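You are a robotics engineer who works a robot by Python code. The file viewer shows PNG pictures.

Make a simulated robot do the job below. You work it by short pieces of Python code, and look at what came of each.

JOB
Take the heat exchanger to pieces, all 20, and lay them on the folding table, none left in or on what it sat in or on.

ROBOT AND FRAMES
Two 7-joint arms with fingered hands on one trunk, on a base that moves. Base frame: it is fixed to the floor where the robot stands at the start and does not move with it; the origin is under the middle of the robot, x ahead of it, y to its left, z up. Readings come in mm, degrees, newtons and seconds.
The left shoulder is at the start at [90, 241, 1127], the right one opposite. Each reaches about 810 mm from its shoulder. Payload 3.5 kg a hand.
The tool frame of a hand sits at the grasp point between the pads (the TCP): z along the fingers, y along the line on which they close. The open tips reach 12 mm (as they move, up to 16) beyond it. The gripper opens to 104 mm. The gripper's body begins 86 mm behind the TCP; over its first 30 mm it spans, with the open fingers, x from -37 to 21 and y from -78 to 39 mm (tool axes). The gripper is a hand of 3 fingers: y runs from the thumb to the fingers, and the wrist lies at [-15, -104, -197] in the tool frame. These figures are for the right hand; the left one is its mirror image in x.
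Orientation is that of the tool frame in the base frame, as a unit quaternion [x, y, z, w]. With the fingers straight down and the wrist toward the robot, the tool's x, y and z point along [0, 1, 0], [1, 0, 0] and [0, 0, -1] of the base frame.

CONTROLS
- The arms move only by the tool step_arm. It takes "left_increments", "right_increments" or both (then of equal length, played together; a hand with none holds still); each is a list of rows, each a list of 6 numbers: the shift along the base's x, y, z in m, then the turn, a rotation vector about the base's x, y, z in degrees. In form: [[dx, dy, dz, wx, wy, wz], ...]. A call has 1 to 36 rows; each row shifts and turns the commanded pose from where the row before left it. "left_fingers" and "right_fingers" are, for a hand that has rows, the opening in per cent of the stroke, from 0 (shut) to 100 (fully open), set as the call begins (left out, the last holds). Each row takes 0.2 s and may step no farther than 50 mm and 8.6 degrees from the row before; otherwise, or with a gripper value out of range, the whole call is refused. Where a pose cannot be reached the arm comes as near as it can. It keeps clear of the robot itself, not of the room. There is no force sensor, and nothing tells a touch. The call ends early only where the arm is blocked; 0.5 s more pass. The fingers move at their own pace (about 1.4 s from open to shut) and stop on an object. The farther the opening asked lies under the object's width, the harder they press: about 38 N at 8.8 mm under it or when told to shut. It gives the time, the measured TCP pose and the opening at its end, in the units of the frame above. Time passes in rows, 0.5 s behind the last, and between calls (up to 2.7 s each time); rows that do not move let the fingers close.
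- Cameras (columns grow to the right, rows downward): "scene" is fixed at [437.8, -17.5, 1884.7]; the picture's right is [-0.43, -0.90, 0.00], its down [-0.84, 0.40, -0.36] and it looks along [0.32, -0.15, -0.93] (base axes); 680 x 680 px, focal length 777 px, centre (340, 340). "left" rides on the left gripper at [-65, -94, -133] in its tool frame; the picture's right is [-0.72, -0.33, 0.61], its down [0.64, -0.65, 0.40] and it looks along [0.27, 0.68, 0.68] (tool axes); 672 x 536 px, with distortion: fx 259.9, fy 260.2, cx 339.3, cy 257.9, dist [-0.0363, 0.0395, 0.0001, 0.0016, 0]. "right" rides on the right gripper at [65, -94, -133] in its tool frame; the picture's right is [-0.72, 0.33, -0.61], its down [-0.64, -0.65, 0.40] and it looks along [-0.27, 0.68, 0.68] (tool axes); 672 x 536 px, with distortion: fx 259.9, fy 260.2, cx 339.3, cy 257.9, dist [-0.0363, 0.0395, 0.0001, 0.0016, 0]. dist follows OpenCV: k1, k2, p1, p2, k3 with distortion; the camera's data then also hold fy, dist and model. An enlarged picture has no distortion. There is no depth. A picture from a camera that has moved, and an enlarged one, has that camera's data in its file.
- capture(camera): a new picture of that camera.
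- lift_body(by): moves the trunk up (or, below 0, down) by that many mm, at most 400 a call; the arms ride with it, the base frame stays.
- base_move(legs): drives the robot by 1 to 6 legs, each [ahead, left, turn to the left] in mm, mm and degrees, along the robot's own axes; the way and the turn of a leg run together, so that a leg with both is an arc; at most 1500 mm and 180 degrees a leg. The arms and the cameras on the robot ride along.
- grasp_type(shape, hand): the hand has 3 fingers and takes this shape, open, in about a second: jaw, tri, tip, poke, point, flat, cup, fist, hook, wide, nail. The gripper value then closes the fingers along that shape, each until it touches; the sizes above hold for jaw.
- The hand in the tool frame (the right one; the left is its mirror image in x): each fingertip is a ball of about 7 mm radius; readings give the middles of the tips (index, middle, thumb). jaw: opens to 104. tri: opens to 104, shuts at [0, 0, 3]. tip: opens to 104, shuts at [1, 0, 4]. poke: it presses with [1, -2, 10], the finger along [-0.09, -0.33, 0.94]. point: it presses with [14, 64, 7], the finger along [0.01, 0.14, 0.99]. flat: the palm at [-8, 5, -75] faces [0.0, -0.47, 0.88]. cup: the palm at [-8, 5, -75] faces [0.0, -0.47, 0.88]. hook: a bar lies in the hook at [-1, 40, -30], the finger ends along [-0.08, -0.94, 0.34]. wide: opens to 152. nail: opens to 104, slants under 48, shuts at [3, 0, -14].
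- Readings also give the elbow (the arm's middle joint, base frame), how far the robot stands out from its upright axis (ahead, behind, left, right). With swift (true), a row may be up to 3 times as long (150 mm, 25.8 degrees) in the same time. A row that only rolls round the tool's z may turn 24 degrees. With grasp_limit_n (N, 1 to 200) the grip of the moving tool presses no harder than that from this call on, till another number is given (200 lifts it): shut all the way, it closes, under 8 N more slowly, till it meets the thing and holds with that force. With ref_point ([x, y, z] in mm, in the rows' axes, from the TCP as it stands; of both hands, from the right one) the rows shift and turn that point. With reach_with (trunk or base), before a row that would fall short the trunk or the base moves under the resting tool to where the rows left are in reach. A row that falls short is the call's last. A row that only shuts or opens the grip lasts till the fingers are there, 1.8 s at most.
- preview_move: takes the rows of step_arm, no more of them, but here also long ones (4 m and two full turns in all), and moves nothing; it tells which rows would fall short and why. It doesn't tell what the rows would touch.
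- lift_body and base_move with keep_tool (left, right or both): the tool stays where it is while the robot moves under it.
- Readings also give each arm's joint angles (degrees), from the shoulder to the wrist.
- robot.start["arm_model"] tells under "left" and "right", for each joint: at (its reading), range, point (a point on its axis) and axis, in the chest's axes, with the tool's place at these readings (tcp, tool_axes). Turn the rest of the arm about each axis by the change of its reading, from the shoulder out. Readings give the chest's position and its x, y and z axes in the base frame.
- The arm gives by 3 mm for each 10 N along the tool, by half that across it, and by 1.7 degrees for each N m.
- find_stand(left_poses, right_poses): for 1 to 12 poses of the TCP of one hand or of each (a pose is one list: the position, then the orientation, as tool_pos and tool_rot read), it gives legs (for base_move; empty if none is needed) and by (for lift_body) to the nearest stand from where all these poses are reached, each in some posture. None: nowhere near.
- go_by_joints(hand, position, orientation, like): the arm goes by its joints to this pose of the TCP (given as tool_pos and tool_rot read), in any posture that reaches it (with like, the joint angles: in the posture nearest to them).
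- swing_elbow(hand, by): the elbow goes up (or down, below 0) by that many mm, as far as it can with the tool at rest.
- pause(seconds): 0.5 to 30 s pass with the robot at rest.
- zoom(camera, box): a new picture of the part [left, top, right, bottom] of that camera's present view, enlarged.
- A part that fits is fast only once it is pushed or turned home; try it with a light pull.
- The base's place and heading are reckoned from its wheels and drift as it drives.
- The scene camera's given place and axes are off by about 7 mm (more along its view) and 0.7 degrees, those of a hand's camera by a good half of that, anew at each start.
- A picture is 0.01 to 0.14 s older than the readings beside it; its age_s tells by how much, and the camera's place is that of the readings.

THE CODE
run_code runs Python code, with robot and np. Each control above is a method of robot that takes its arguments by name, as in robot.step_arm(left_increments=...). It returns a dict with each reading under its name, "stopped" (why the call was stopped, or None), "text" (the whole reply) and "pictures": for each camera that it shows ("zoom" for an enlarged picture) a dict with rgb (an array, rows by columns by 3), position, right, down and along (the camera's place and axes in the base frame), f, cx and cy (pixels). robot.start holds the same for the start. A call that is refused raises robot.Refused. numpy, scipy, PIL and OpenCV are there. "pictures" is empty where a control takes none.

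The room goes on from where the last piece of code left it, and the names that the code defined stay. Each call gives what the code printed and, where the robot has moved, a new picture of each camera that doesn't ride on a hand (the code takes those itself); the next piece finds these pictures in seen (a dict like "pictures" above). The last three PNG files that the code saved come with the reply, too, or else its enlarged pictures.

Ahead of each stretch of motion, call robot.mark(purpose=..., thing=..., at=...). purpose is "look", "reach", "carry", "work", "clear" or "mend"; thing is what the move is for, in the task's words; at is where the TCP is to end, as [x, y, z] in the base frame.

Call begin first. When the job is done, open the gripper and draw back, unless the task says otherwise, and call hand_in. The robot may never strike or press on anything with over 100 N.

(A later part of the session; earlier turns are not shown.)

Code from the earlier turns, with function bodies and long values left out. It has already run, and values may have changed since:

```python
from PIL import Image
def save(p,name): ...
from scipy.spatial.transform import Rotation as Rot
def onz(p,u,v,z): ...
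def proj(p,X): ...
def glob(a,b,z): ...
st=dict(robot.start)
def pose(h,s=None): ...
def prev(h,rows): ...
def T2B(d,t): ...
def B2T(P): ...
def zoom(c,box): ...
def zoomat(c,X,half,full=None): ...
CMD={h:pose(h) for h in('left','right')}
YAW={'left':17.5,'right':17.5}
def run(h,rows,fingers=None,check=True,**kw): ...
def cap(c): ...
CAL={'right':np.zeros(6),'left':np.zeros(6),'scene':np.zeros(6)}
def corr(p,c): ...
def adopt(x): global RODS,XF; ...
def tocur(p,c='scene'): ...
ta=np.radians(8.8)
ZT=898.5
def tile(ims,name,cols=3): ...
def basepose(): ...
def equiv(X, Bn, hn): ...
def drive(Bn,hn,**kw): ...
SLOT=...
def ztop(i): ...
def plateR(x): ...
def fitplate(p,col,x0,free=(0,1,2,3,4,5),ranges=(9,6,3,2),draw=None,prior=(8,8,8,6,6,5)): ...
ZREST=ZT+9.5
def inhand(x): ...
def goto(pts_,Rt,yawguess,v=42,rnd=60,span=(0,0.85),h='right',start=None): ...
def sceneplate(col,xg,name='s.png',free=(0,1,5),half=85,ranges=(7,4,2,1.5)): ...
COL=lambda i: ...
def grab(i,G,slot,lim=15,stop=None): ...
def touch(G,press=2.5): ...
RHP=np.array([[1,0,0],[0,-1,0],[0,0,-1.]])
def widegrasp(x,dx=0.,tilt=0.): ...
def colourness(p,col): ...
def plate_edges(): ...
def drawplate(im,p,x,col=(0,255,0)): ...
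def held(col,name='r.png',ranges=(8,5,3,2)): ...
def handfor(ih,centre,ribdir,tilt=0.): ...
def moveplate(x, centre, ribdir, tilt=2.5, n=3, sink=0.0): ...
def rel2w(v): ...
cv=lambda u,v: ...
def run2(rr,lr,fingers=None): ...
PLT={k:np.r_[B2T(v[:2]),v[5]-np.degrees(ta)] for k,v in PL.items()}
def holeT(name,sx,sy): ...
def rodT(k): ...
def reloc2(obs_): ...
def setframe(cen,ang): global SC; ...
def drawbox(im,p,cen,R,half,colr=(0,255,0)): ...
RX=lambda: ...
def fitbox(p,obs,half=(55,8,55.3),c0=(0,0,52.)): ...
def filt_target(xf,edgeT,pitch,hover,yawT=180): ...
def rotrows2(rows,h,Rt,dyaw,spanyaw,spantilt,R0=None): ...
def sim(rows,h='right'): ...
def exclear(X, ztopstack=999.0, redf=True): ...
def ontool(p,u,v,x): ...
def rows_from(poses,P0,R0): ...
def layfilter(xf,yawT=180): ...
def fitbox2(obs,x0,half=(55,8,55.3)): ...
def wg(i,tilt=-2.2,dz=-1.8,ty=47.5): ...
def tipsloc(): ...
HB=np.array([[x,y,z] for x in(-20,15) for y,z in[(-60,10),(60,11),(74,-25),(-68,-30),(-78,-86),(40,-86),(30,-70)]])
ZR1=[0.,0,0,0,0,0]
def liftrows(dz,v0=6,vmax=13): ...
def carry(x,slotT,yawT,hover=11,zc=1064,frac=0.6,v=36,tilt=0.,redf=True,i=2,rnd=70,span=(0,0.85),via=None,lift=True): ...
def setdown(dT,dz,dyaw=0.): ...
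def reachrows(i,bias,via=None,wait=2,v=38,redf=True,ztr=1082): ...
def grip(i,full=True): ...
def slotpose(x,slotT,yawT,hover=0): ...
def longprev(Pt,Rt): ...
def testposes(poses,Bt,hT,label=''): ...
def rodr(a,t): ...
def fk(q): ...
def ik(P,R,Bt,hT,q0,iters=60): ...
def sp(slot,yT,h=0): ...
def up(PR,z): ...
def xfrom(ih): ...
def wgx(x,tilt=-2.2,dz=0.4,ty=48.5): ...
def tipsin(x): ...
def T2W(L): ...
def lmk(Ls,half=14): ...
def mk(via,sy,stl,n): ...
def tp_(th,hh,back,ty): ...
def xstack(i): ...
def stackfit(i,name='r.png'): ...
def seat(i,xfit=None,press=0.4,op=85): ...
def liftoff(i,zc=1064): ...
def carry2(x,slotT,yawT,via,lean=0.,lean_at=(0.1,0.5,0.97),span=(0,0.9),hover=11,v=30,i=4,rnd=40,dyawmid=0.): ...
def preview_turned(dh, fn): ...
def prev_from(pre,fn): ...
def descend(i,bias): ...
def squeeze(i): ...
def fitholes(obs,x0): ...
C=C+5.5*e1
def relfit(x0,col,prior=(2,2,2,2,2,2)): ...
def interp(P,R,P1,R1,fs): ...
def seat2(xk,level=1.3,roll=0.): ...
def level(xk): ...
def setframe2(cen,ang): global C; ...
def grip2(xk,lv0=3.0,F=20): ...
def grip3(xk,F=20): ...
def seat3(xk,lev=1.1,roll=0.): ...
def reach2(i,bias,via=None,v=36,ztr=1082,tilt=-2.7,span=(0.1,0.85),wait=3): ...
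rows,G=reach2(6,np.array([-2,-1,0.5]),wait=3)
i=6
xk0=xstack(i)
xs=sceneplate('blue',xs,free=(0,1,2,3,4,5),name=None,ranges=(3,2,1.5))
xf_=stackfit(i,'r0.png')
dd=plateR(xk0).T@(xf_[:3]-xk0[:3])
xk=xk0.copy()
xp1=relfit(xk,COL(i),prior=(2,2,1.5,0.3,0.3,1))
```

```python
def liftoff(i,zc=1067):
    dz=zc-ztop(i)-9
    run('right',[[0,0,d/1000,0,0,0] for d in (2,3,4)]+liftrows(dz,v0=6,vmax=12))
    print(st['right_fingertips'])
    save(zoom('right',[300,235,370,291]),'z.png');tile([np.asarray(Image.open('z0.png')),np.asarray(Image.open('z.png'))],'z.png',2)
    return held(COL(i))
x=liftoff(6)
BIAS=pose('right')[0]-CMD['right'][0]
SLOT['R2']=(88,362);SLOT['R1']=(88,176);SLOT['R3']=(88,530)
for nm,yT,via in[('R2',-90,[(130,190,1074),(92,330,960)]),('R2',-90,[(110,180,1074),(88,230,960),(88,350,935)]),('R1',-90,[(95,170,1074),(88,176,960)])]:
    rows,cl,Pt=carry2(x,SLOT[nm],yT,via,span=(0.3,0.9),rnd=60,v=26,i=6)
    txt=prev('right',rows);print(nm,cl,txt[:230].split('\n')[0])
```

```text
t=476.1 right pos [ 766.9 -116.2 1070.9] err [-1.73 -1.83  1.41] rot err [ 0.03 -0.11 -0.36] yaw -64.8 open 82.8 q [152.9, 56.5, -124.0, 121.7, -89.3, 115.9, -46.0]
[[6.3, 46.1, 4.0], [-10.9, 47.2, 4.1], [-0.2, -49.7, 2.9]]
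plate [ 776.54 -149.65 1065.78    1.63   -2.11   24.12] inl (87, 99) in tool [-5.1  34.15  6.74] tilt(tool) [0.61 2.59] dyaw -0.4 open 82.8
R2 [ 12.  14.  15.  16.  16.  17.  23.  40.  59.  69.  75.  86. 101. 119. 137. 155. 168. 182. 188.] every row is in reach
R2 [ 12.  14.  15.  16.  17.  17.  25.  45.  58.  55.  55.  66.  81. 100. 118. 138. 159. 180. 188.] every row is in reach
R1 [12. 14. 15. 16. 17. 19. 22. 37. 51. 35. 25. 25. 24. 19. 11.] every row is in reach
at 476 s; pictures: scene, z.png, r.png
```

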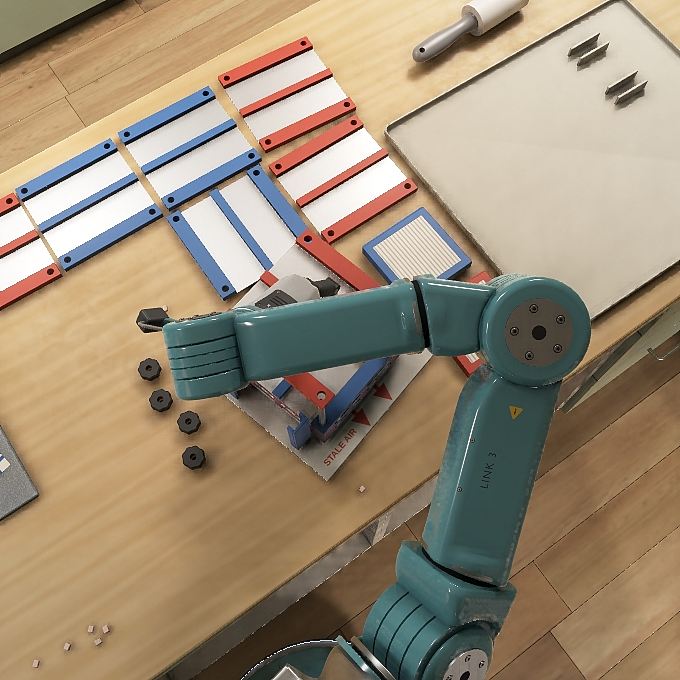

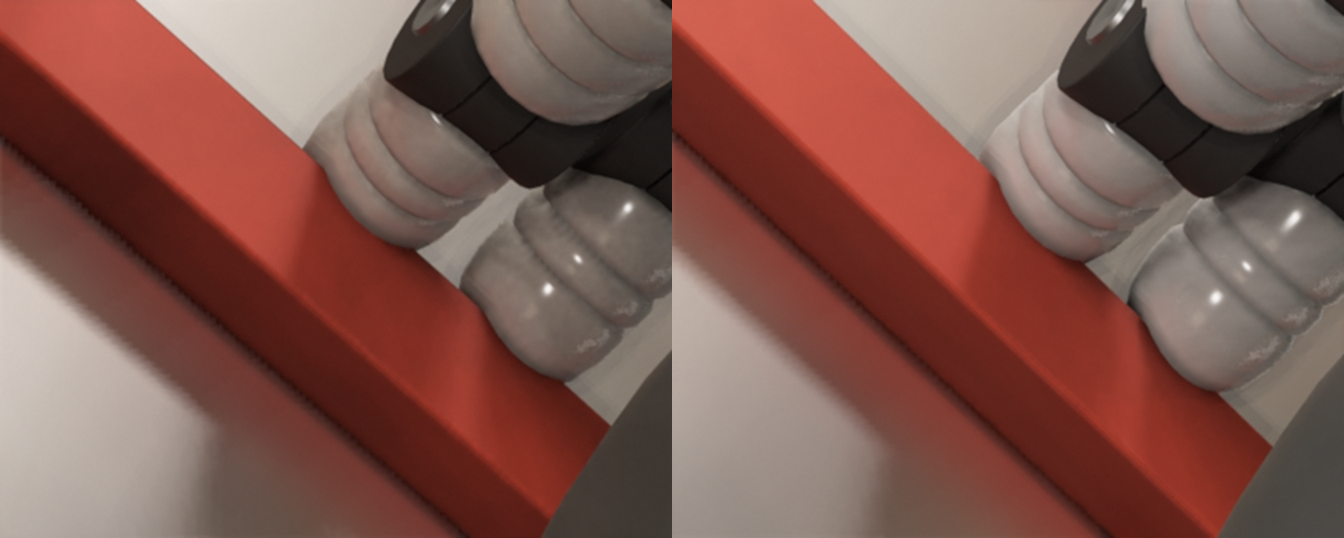

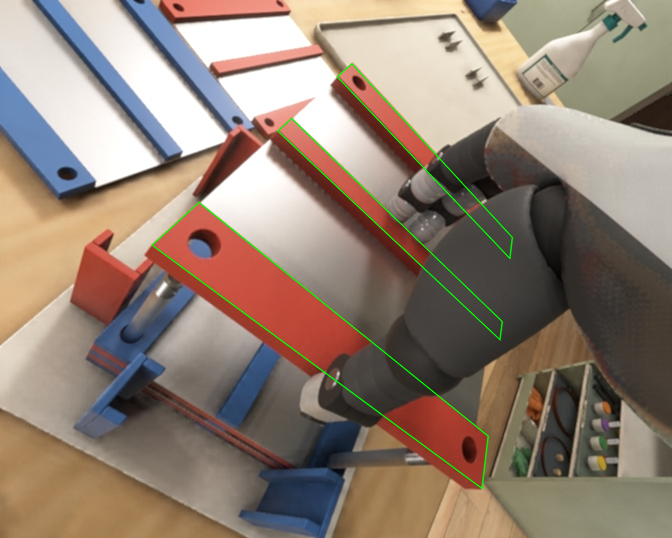

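```python
rows,cl,Pt=carry2(x,SLOT['R2'],-90,[(110,180,1074),(88,230,960),(88,350,935)],span=(0.2,0.85),rnd=60,v=27,i=6,hover=12);print(len(rows),cl)
robot.mark(purpose='carry',thing='plate 7 to the table',at=[float(a) for a in Pt])
run('right',rows);print(st['right_fingertips'])
save(zoom('right',[300,235,370,291]),'z.png')
x=held('red');xs=sceneplate('red',x)
```

```text
19 [ 12.  14.  15.  16.  17.  18.  26.  45.  59.  55.  56.  66.  81.  99. 116. 137. 159. 180. 188.]
t=480.4 right pos [598.6 244.5 923.2] err [-0.16 -0.69  0.09] rot err [-0.4   0.03 -0.38] yaw -80.9 open 38.4 q [112.0, -15.5, -103.9, 79.5, -65.8, 115.1, 11.6]
[[5.6, 25.2, 3.9], [-10.8, 26.0, 4.5], [0.0, -26.6, 3.2]]
plate [616.88 159.73 922.46  12.7    2.99  10.56] inl (37, 39) in tool [ 5.71 86.32  6.1 ] tilt(tool) [12.98 -1.06] dyaw 2.0 open 38.4
scene: T [ 97.31 308.63] z 922.5 rot 1.9 (19, 23)
at 482 s; pictures: scene, z.png, r.png, s.png
```

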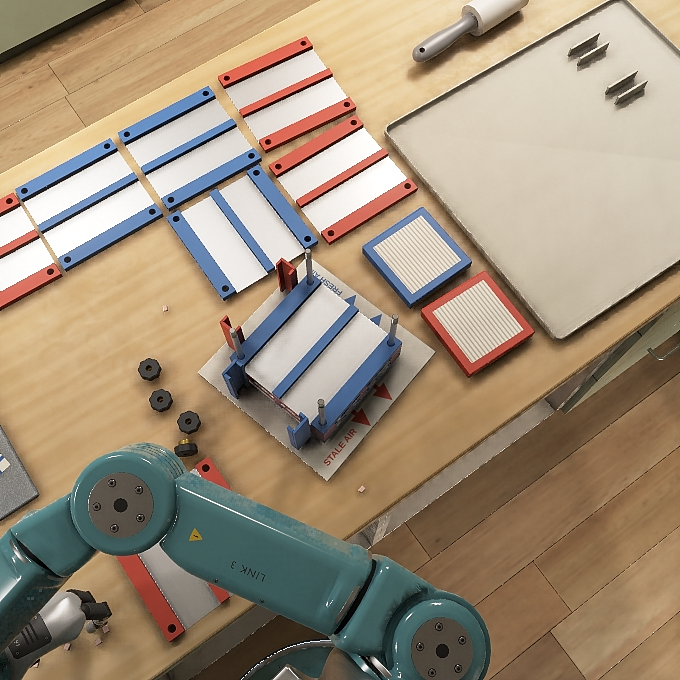

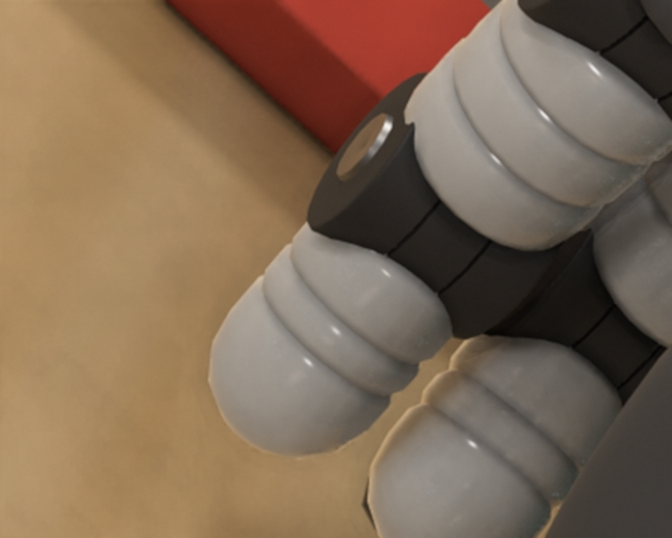

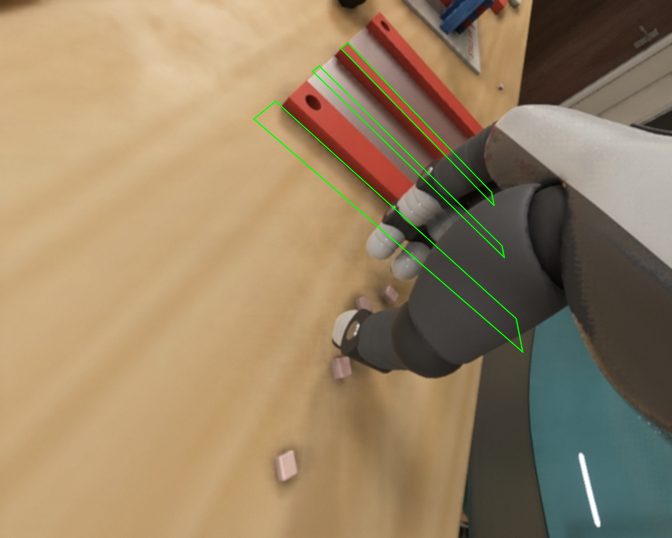

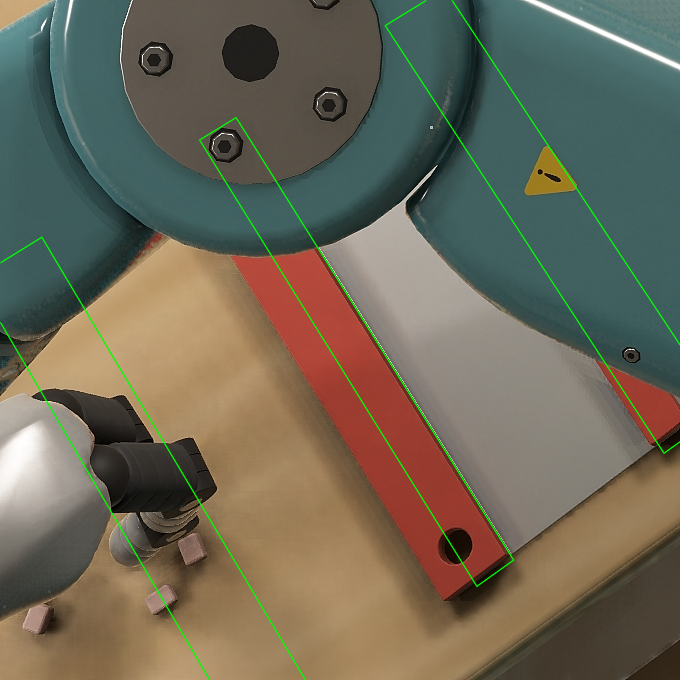

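```python
zs=zoomat('scene',np.r_[T2B(150,220),910],80);save(zs,'s.png');zs=tocur(zs)
ph=zoom('right',[215,60,400,210]);save(ph,'r.png');ph=corr(ph,CAL['right'])
ps=tocur(cap('scene'))
for uv in[(205,467),(172,629)]: print(B2T(onz(ps,*uv,ZREST)))
print(B2T(onz(ps,186,449,ZT+14)))
```

```text
[176.71 181.24]
[ 31.98 314.16]
[209.43 189.18]
at 482 s; pictures: s.png, r.png
```

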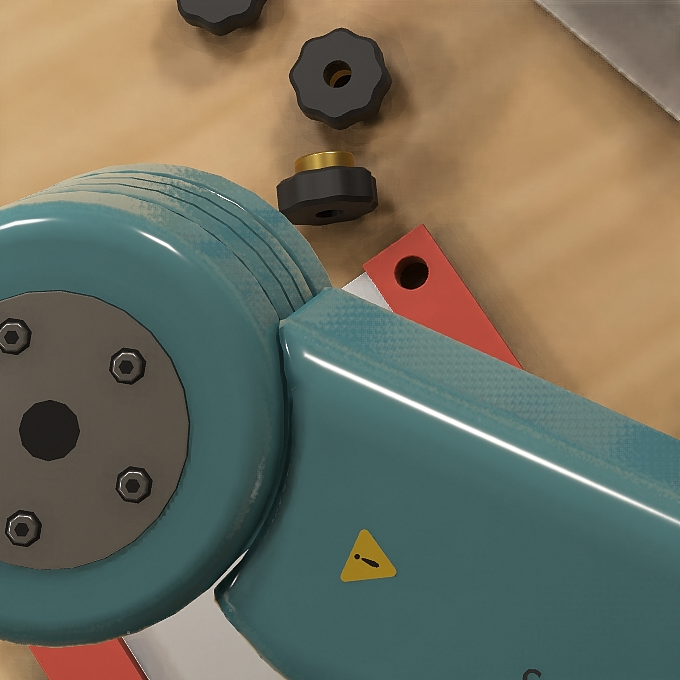

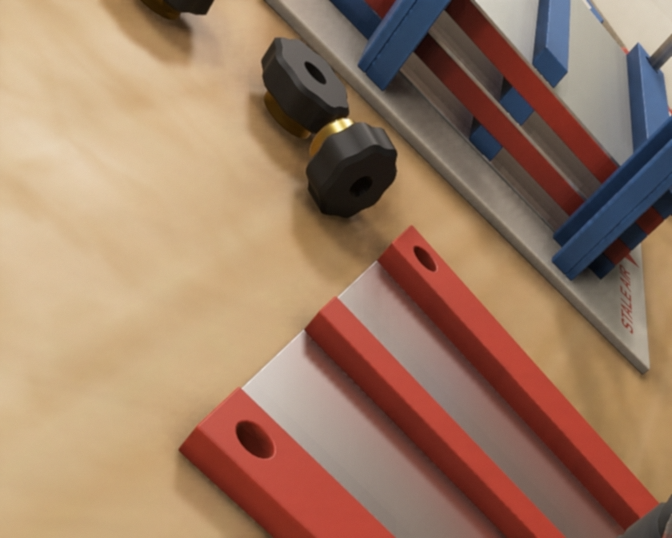

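```python
def wgx(x,tilt=-2.2,dz=0.4,ty=48.5):
    Rp=plateR(x);R=Rp@RHP@Rot.from_euler('x',tilt,degrees=True).as_matrix()
    return x[:3]+Rp@np.array([0,-13.2,dz])-R@np.array([0.3,ty,3.9]),R,x[5]-90
def seat3(xk,lev=1.1,roll=0.):
    Rp=plateR(xk);P,R=pose('right');tl=np.array(tipsin(xk))
    db=36.75-((tl[0,1]+tl[1,1])/2+tl[2,1])/2;da=-(Rp.T@(P+R@np.array([0.3,36,4])-xk[:3]))[0]
    dz=lev-level(xk);d=Rp@np.array([da*0.9,db*0.9,0])/1000;n_=Rp[:,2]*dz/1000;rv=-Rp[:,1]*roll
    rz=np.degrees(Rot.from_matrix(wgx(xk)[1]@R.T).as_rotvec())[2];rv[2]+=rz*0.8
    print('seat %.1f %.1f %.1f yaw %.1f'%(da,db,dz,rz))
    run('right',[[*map(float,d+n_*0.4),*map(float,rv)],[*map(float,n_*0.4),0,0,0],[*map(float,n_*0.2),0,0,0],ZR1])
    print(tipsin(xk),'level %.1f'%level(xk));save(zoom('right',[300,235,370,291]),'z0.png')
xp=np.r_[T2B(104.3,247.7),ZREST,0,0,np.degrees(ta)+2.4]
im=np.asarray(ph['rgb']).astype(np.uint8).copy();r_=fitplate(ph,'red',xp,free=(0,1,5),ranges=(5,3,2),draw=im);print(r_,B2T(r_[0][:2]));xp=r_[0]
G,Rg,yw=wgx(xp,tilt=-1.9,dz=1.0);bias=np.array([-0.5,-0.7,0.]);P=CMD['right'][0]
rows=goto([P+[0,0,14]+(G-P)*0.2,G-bias+[0,0,24],G-bias+[0,0,10]],Rg,yw,v=21,rnd=12,span=(0,0.7))+[ZR1];print(len(rows))
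robot.mark(purpose='mend',thing='plate 7: grip it where it fell',at=[float(a) for a in G])
run('right',rows,fingers=87);print(tipsin(xp),level(xp))
xp1=relfit(xp,'red',prior=(2,2,1,0.3,0.3,1));print(tipsin(xp1),level(xp1))
```

```text
(array([628.46,  97.35, 908.  ,   0.  ,   0.  ,  10.43]), 70, 94) [102.71 247.47]
8
t=483.6 right pos [622.1 132.2 922.4] err [-0.16 -0.61  1.11] rot err [-0.05 -0.08 -0.9 ] yaw -79.3 open 92.5 q [121.2, 4.6, -110.5, 110.5, -65.2, 103.5, 16.9]
[array([  4.8, -16.9,  12.2]), array([-11.9, -17.3,  11.9]), array([ 0.3, 89. , 10. ])] 12.281902585873807
fit [ 0.78  0.22  0.48 -0.02  0.21 -0.13] (115, 121)
[array([  4. , -16.9,  11.7]), array([-12.7, -17.4,  11.4]), array([-0.7, 88.9,  9.5])] 11.795960155205597
at 484 s; pictures: scene, r.png
```

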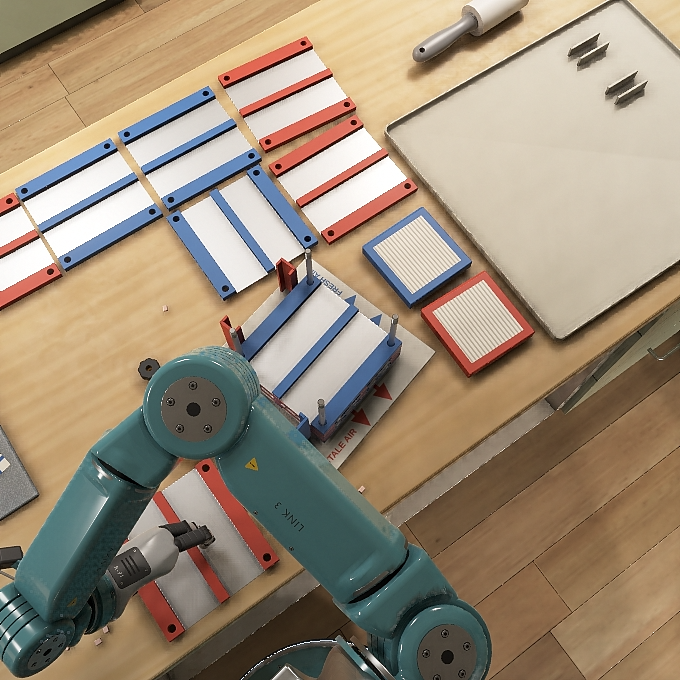

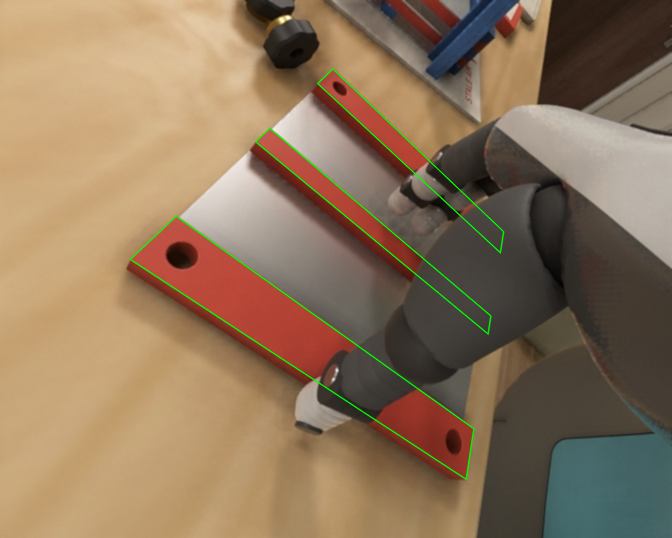

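```python
xk=xp1.copy();xk[2]=ZREST+0.2;xk[3:5]=0
seat3(xk,0.7)
assert -0.3<level(xk)<1.5
run('right',[ZR1]*3,fingers=0,grasp_limit_n=32);print(tipsin(xk),level(xk),st['right_fingertips'])
save(zoom('right',[300,235,370,291]),'z1.png');xp1=relfit(xk,'red',prior=(2,2,1,0.3,0.3,1));print(inhand(xp1)[0])
```

```text
seat 1.0 0.9 -11.4 yaw 0.8
t=484.9 right pos [620.6 132.3 911.4] err [-2.41 -1.45  1.49] rot err [ 0.06 -0.05 -0.37] yaw -78.7 open 88.6 q [120.1, 4.2, -111.3, 111.0, -66.8, 102.7, 16.9]
[array([  3.7, -16.5,   0.9]), array([-13. , -17.3,   0.6]), array([-2.6, 88.9, -0.9])] level 1.0
t=486.1 right pos [620.6 133.8 912.1] err [-2.41  0.05  2.19] rot err [ 0.42 -0.13 -0.36] yaw -78.7 open 81.1 q [120.2, 4.3, -111.2, 111.1, -66.8, 102.4, 16.9]
[array([ 4.1, -9.7,  1.1]), array([-12.6, -10.3,   1.2]), array([-2.5, 85.3, -0.1])] 1.346813036610115 [[5.8, 46.8, 4.1], [-10.9, 47.3, 3.9], [-0.2, -48.2, 2.7]]
fit [-0.34  1.42  0.42  0.03  0.3   0.24] (110, 118)
[ 1.7  35.64  4.43]
at 486 s; pictures: scene, z0.png, z1.png, r.png
```

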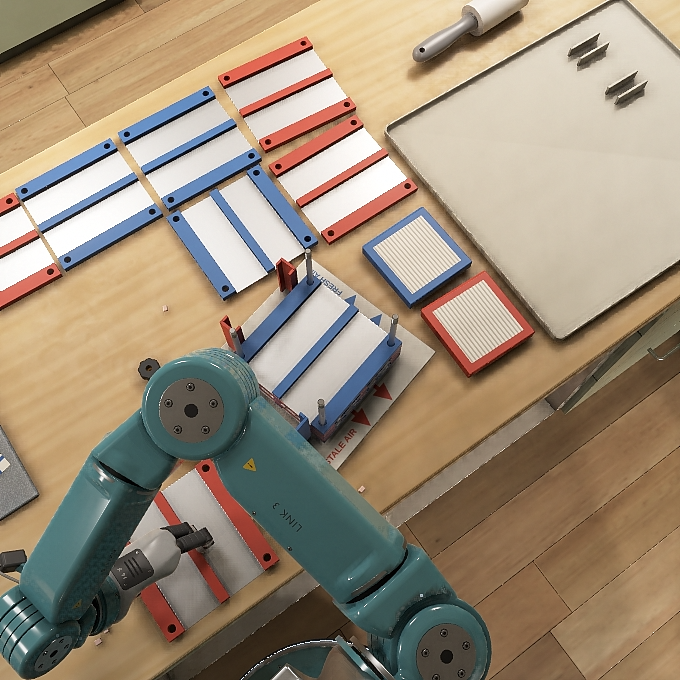

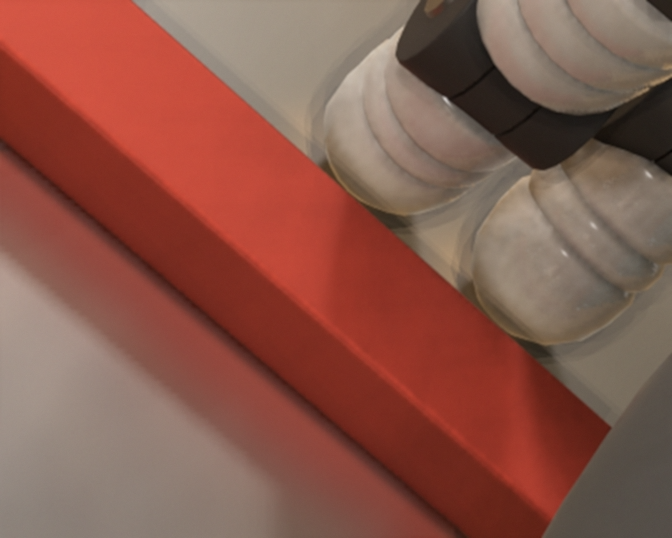

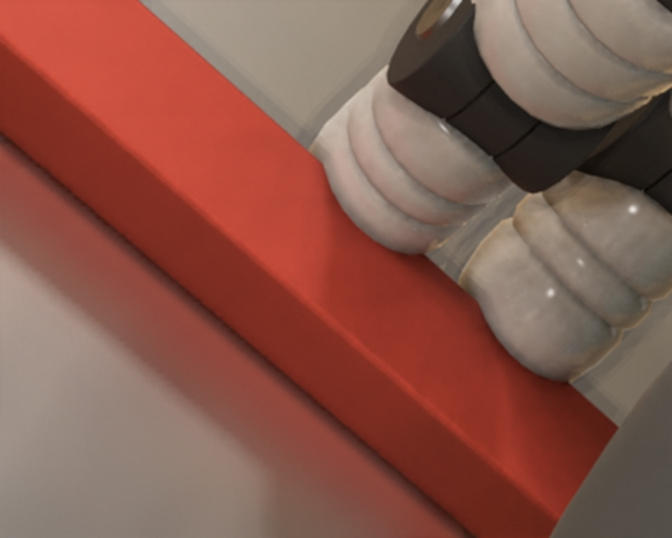

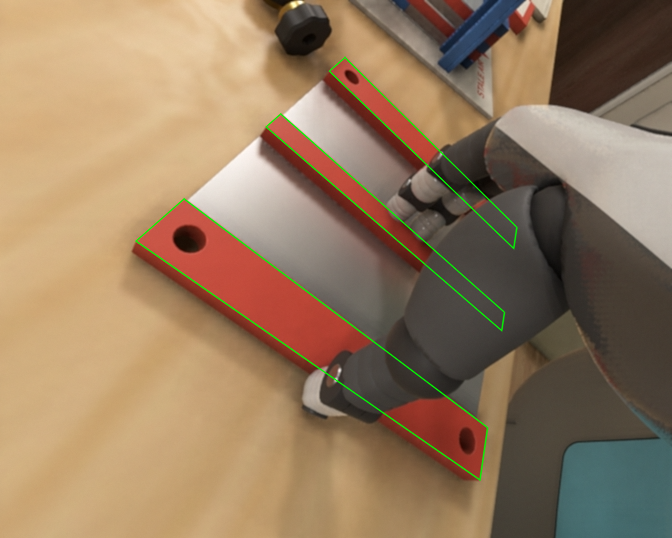

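```python
x=xp1.copy();ih=inhand(x);BIAS=np.array([-1.,-0.5,0.5])
Pt,Rt=handfor(ih,np.r_[T2B(*SLOT['R2']),ZREST+11],np.degrees(ta),0);Pt-=BIAS;P=CMD['right'][0]
rows=[[0,0,0.004,0,0,0]]+goto([P+[0,0,13]+(Pt-P)*[0.1,0.1,0],Pt],Rt,np.degrees(ta)-90,v=26,rnd=10,start=P+[0,0,4],span=(0,0.9))
robot.mark(purpose='carry',thing='plate 7 to its place on the table',at=[float(a) for a in Pt])
run('right',rows);print(len(rows),st['right_fingertips'])
save(zoom('right',[300,235,370,291]),'z.png');tile([np.asarray(Image.open('z1.png')),np.asarray(Image.open('z.png'))],'z.png',2)
x=held('red');print(B2T(x[:2]))
```

```text
t=488.0 right pos [586.6 242.7 922.6] err [-4.42 -1.36  0.69] rot err [-0.28  0.13 -0.56] yaw -81.1 open 81.2 q [109.7, -14.0, -100.5, 84.9, -68.8, 115.4, 18.8]
7 [[5.8, 46.8, 4.1], [-10.9, 47.3, 3.9], [-0.2, -48.2, 2.7]]
plate [593.89 206.11 919.1   -0.26   0.5    7.49] inl (109, 119) in tool [ 2.08 37.12  4.72] tilt(tool) [-0.18 -0.53] dyaw -0.5 open 81.2
[ 84.5  360.13]
at 488 s; pictures: scene, z.png, r.png
```

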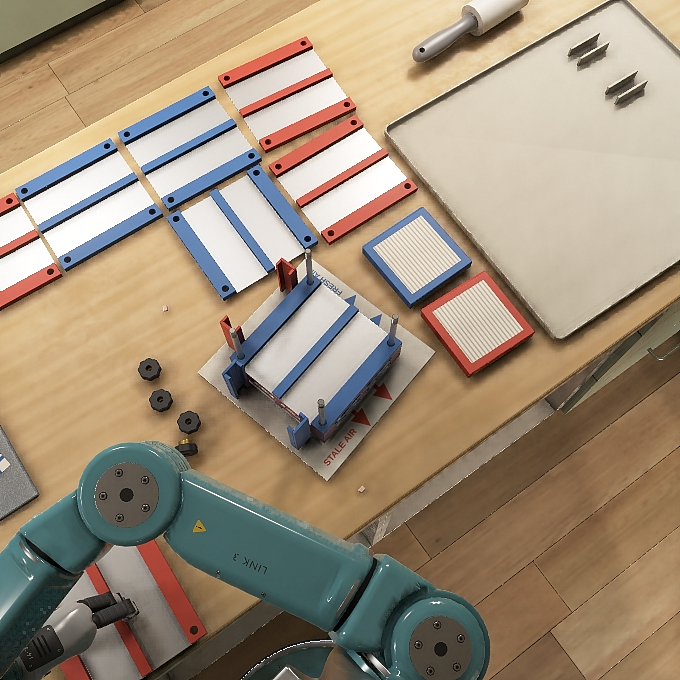

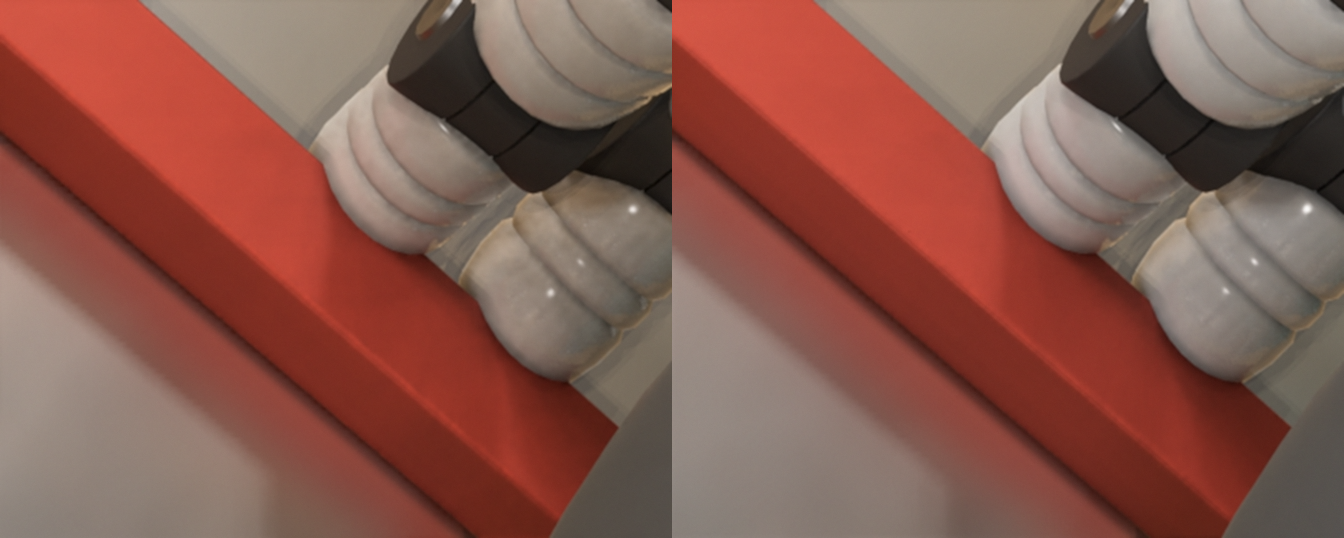

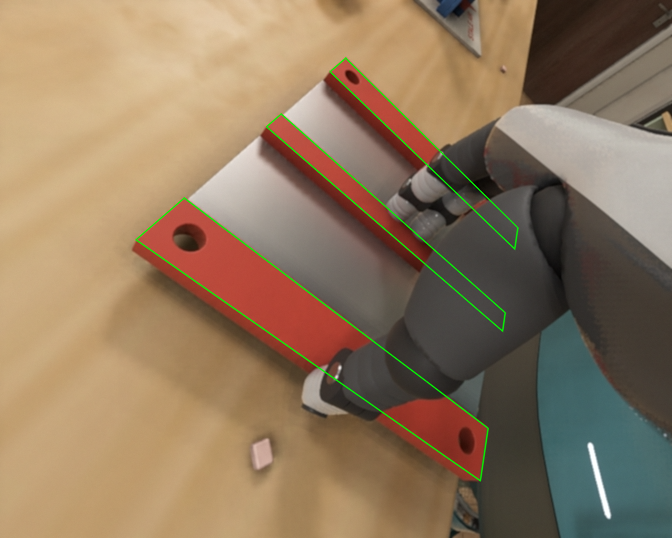

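```python
run('right',setdown((4.5,1.5),10.0,dyaw=0.9))
save(zoom('right',[130,115,470,470]),'r0.png')
Bn=T2B(-277,236);hn=np.degrees(ta)+1.5;B0,h0=basepose()
Wg=wgx(xstack(7),tilt=-2.7);W0=np.r_[Wg[0][:2],1100.]
W=equiv(W0,Bn,hn);RW=Rot.from_euler('z',h0-hn,degrees=True).as_matrix()@Wg[1];print(B2T(W))
P=CMD['right'][0]
rows=[ZR1]*3+[[0,0,0.009,0,0,0]]+goto([np.r_[T2B(100,330),1030],np.r_[T2B(170,200),1100],W],RW,XF[3]+h0-hn,v=40,rnd=60,start=P+[0,0,9],span=(0.05,1))
cl=[exclear(P_+HB@R_.T,ztop(7),False) for P_,R_ in sim(rows)];print(len(rows),np.round(cl),prev('right',rows))
robot.mark(purpose='clear',thing='plate 7',at=[float(a) for a in W])
run('right',rows,fingers=87)
xs=sceneplate('red',np.r_[T2B(88,362),ZREST,0,0,np.degrees(ta)])
robot.mark(purpose='reach',thing='plate 8 of the heat exchanger',at=[float(a) for a in W0])
drive(Bn,hn)
```

```text
t=488.9 right pos [592.3 244.7 916.5] err [-2.95 -1.5   4.59] rot err [ 0.08 -0.18 -0.77] yaw -80.2 open 81.3 q [109.2, -14.2, -101.3, 84.2, -70.4, 115.0, 17.3]
[223.57 114.03]
19 [250. 250. 250. 251. 245. 234. 217. 203. 191. 179. 160. 143. 130. 121. 111.  96.  83.  73.  74.] every row is in reach
right fingertips at the last pose, as now bent (base frame): [[802.0, 13.0, 1099.0], [812.0, -2.0, 1099.0], [727.0, -45.0, 1095.0]]
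t=494.0 right pos [ 765.9  -16.9 1100.7] err [-1.73 -0.03  0.7 ] rot err [ 0.16 -0.03 -0.67] yaw 32.9 open 89.2 q [140.8, 74.2, -97.7, 126.0, -88.3, 77.2, -139.7]
scene: T [ 90.8  360.72] z 908.0 rot 1.6 (88, 127)
t 495.4 base [252.8, 33.5, 9.6] T [-278.26  239.55] R err [ 1.66 -0.93  0.5 ] L err [-8.23 -1.04  1.9 ]
at 495 s; pictures: scene, r0.png, s.png
```

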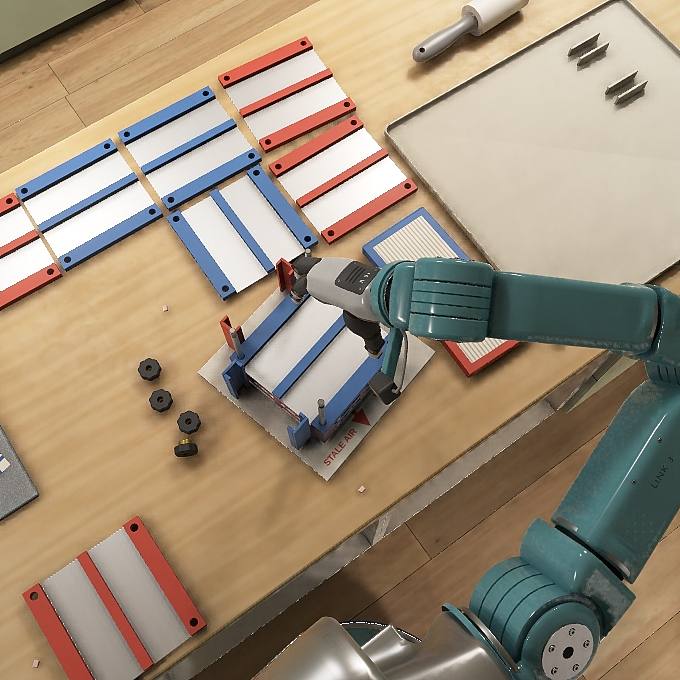

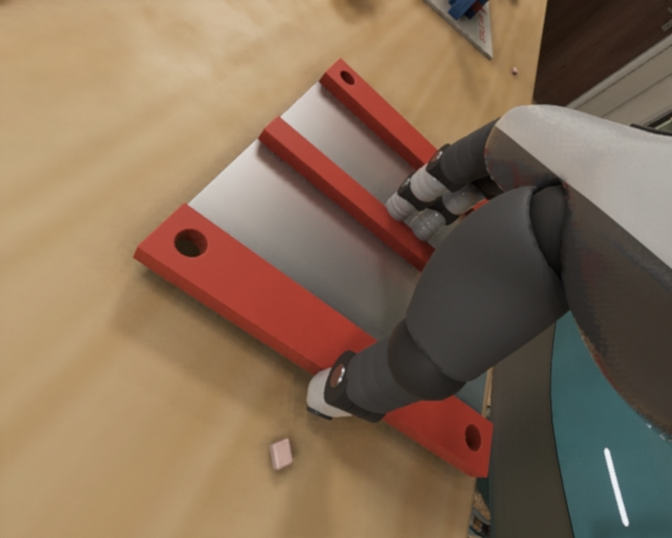

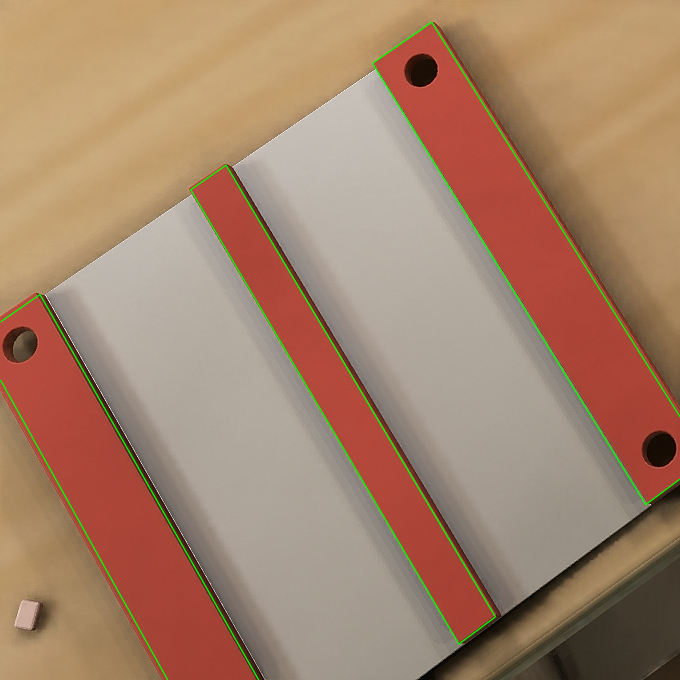

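```python
s=cap('scene');save(s,'s.png');r=cap('right');save(r,'r.png')
print(pose('right'), st['right_opening'])
print([ (a,b,B2T(glob(a,b,0)[:2])) for a in(-69,69) for b in(-69,69)])
pc=corr(r,CAL['right'])
Ls=[np.r_[B2T(glob(a,b,0)[:2]),1041] for a in(-69,69) for b in(-69,69)]
for L in Ls: print(L,proj(pc,T2W(L)))
for nm in PLT:
    for a in(-1,1):
        for b in (-1,1):
            L=holeT(nm,a,b);print(nm,a,b,L,proj(pc,T2W(L)))
```

```text
(array([ 745.2, -164.9, 1100.5]), array([[-0.41,  0.91,  0.04],
       [ 0.91,  0.4 ,  0.02],
       [ 0.  ,  0.05, -1.  ]])) 89.2
[(-69, -69, array([ 167.71, -103.94])), (-69, 69, array([129.62,  28.7 ])), (69, -69, array([300.35, -65.86])), (69, 69, array([262.26,  66.78]))]
[ 167.71 -103.94 1041.  ] [334.62 409.7 ]
[ 129.62   28.7  1041.  ] [179.14 307.79]
[ 300.35  -65.86 1041.  ] [370.63 285.1 ]
[ 262.26   66.78 1041.  ] [277.49 202.76]
A3 -1 -1 [ 673.74 -301.41  908.  ] [443.16 299.56]
A3 -1 1 [ 536.19 -290.34  908.  ] [429.6  330.05]
A3 1 -1 [ 684.81 -163.86  908.  ] [413.71 256.92]
A3 1 1 [ 547.26 -152.79  908.  ] [394.79 279.85]
B2 -1 -1 [ 678.04 -121.93  908.  ] [403.56 245.41]
B2 -1 1 [ 540.07 -119.04  908.  ] [384.65 269.54]
B2 1 -1 [680.93  16.04 908.  ] [372.14 202.76]
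B2 1 1 [542.96  18.93 908.  ] [347.13 219.23]
A2 -1 -1 [ 502.86 -279.44  908.  ] [423.3  336.25]
A2 -1 1 [ 364.86 -280.16  908.  ] [405.08 389.22]
A2 1 -1 [ 502.14 -141.44  908.  ] [384.79 286.43]
A2 1 1 [ 364.14 -142.16  908.  ] [356.96 329.11]
C2 -1 -1 [679.28  50.38 908.  ] [363.83 192.25]
C2 -1 1 [541.28  50.62 908.  ] [337.86 207.84]
C2 1 -1 [679.52 188.38 908.  ] [331.02 148.79]
C2 1 1 [541.52 188.62 908.  ] [298.52 156.39]
D3 -1 -1 [676.64 213.97 908.  ] [324.26 140.74]
D3 -1 1 [538.67 216.86 908.  ] [289.51 145.87]
D3 1 -1 [679.53 351.94 908.  ] [291.16  95.97]
D3 1 1 [541.56 354.83 908.  ] [249.63  92.39]
B1 -1 -1 [ 374.56 -110.36  908.  ] [348.34 311.06]
B1 -1 1 [373.84  27.64 908.  ] [298.19 247.9 ]
B1 1 -1 [ 512.56 -109.64  908.  ] [377.52 272.2 ]
B1 1 1 [511.84  28.36 908.  ] [337.57 220.49]
at 495 s; pictures: s.png, r.png
```

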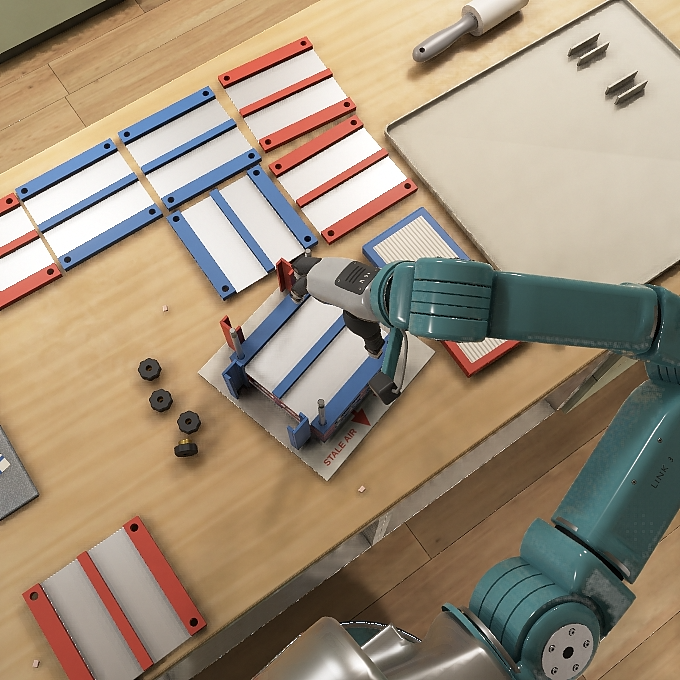

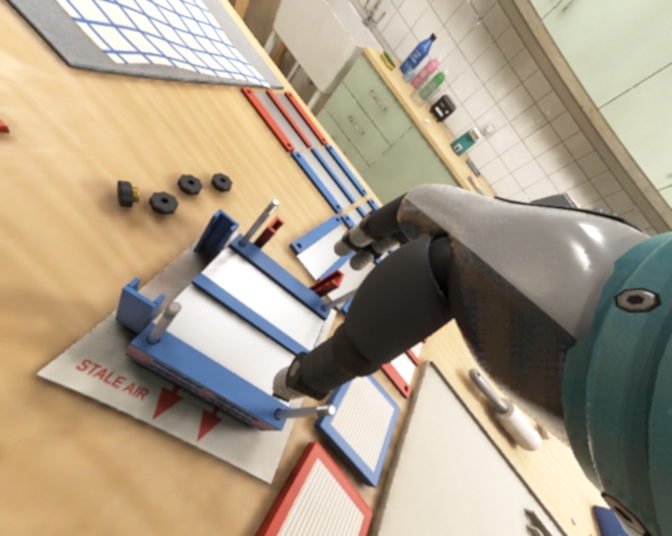

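```python
Lr={(a,b):np.r_[B2T(glob(a,b,0)[:2]),1041] for a in(-69,69) for b in(-69,69)}
Ls=[Lr[(-69,-69)],Lr[(-69,69)],Lr[(69,69)],holeT('B1',-1,1),holeT('D3',1,1),holeT('C2',1,1)]
zs_=lmk(Ls)
```

```text
[ 167.71 -103.94 1041.  ] [337.42 264.79]
[ 129.62   28.7  1041.  ] [330.38 265.83]
[ 262.26   66.78 1041.  ] [336.64 266.67]
[373.84  27.64 908.  ] [332.41 267.66]
[541.56 354.83 908.  ] [337.3  273.93]
[541.52 188.62 908.  ] [336.7  274.59]
at 495 s; pictures: z.png
```

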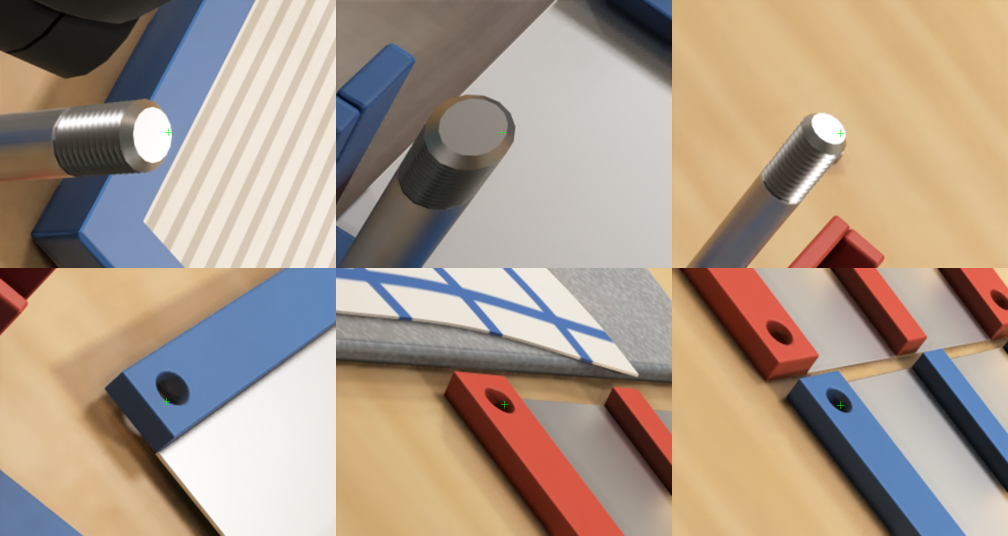

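```python
cen,ang=reloc2([(zs_[0],(306,268),Ls[0],1),(zs_[1],(274,252),Ls[1],1),(zs_[2],(308,256),Ls[2],1),(zs_[4],(330,266),Ls[4],1.5),(zs_[5],(334,264),Ls[5],1.5)])
```

```text
frame [ 771.63 -149.98] 24.34361812958003 dz 0.3331745828906571 was [ 773.64 -151.58] 24.47569354706853 res [-0.03  0.03 -0.01 -0.05  0.32 -0.32 -0.02  0.04 -0.55  0.55  0.22]
at 495 s; pictures: none, as the robot has not moved
```

```python
setframe2(cen,ang);i=7
print(C,XF[3],B2T(C))
xk=stackfit(i)
print(xk,xstack(i))
G,Rg,yw=wgx(xstack(i),tilt=-2.7,dz=1.0);print(G,yw,YAW,CMD['right'][0],pose('right')[0])
```

```text
[ 776.64 -147.71] 24.34361812958003 [214.99 -18.58]
stack fit off [0.37 0.24 0.  ] 0.18 (83, 133)
[ 776.26 -147.47  951.46    0.      0.    114.52] [ 776.64 -147.71  951.46    0.      0.    114.34]
[ 744.48 -162.59  954.07] 24.343618129580022 {'left': np.float64(49.70217435141114), 'right': np.float64(24.42500312142667)} [ 743.54 -163.97 1100.  ] [ 745.2 -164.9 1100.5]
at 495 s; pictures: r.png
```

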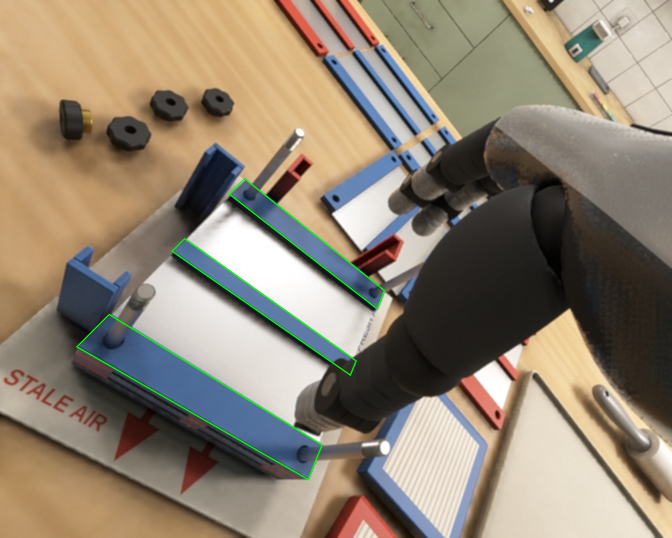

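```python
bias=pose('right')[0]-CMD['right'][0];print(bias)
rows=goto([G-bias+[0,0,16]],Rg,yw,v=32,span=(0,0.6))+[[0,0,-0.007,0,0,0],ZR1]
cl=[exclear(P_+bias+HB@R_.T,ztop(i),False) for P_,R_ in sim(rows)];print(len(rows),np.round(cl));print(np.round(np.array(rows)*[1000,1000,1000,1,1,1],1))
print(HB.shape,HB.min(0),HB.max(0))
for j in range(7,12):
    G_,R_,_=wgx(xstack(j),tilt=-2.7,dz=1.0);print(j,G_,exclear(G_+HB@R_.T,ztop(j),False))
```

```text
[ 1.66 -0.93  0.5 ]
7 [55. 49. 49. 25. 10.  3.  3.]
[[ -0.1   0.3 -19.3  -0.    0.    0.1]
 [ -0.2   0.6 -32.2  -0.    0.    0.1]
 [ -0.2   0.6 -32.2  -0.    0.    0.1]
 [ -0.2   0.6 -32.2   0.    0.    0. ]
 [ -0.1   0.3 -14.5   0.    0.    0. ]
 [  0.    0.   -7.    0.    0.    0. ]
 [  0.    0.    0.    0.    0.    0. ]]
(14, 3) [-20 -78 -86] [15 74 11]
7 [ 744.48 -162.59  954.07] 0.0
8 [ 761.76 -115.55  944.55] 0.0
9 [ 744.48 -162.59  935.03] 0.0
10 [ 761.76 -115.55  925.51] 0.0
11 [ 744.48 -162.59  915.99] 0.0
at 495 s; pictures: none, as the robot has not moved
```

```python
robot.mark(purpose='reach',thing='heat exchanger plate 8',at=[float(a) for a in G])
run('right',rows)
xk=stackfit(i);xk=xstack(i)+0.6*(xk-xstack(i));print(tipsin(xk),level(xk))
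```

```text
t=497.0 right pos [ 743.5 -160.9  964.2] err [0.68 0.76 1.63] rot err [ 0.17  0.   -0.42] yaw 24.6 open 89.2 q [122.4, 80.3, -106.1, 136.7, -112.9, 62.4, -130.8]
stack fit off [1.34 0.55 0.  ] -0.74 (52, 94)
[array([  7.4, -18. ,  11.4]), array([ -9.9, -16.5,  11.1]), array([ 1.1, 90.3,  6.7])] 11.393719142994883
at 497 s; pictures: scene, r.png
```

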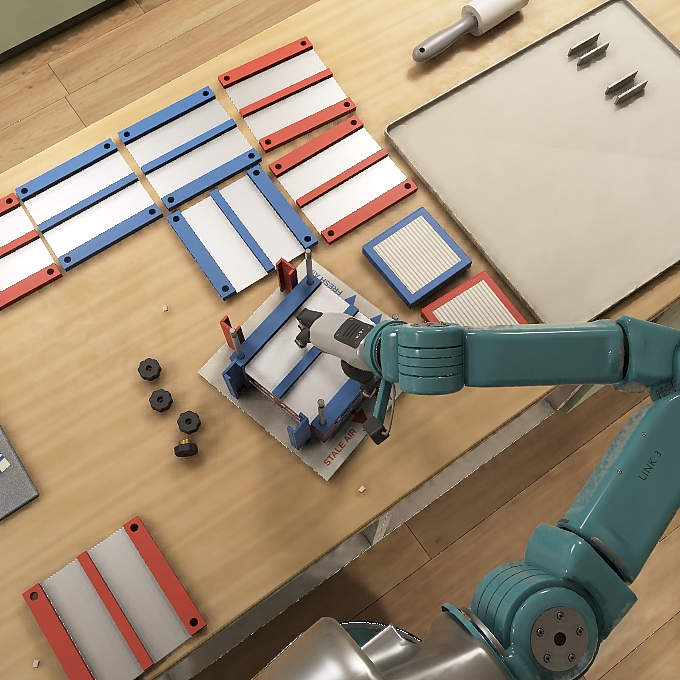

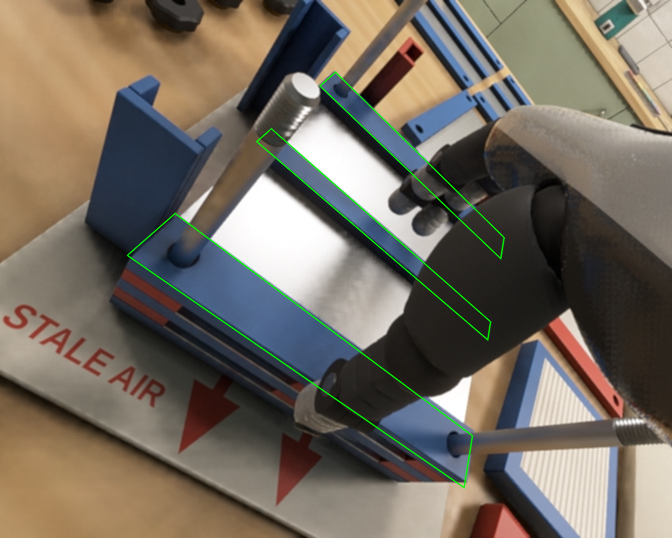

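```python
seat3(xk,0.8)
```

```text
seat -0.9 0.2 -10.6 yaw -0.0
t=497.9 right pos [ 744.  -161.   953.9] err [1.05 1.47 1.92] rot err [ 0.17  0.   -0.4 ] yaw 24.6 open 89.2 q [120.7, 80.4, -106.9, 136.8, -115.3, 61.0, -130.0]
[array([  7.1, -18.4,   1.1]), array([-10.2, -17. ,   0.8]), array([ 0.8, 89.9, -3.6])] level 1.1
at 498 s; pictures: scene, z0.png
```

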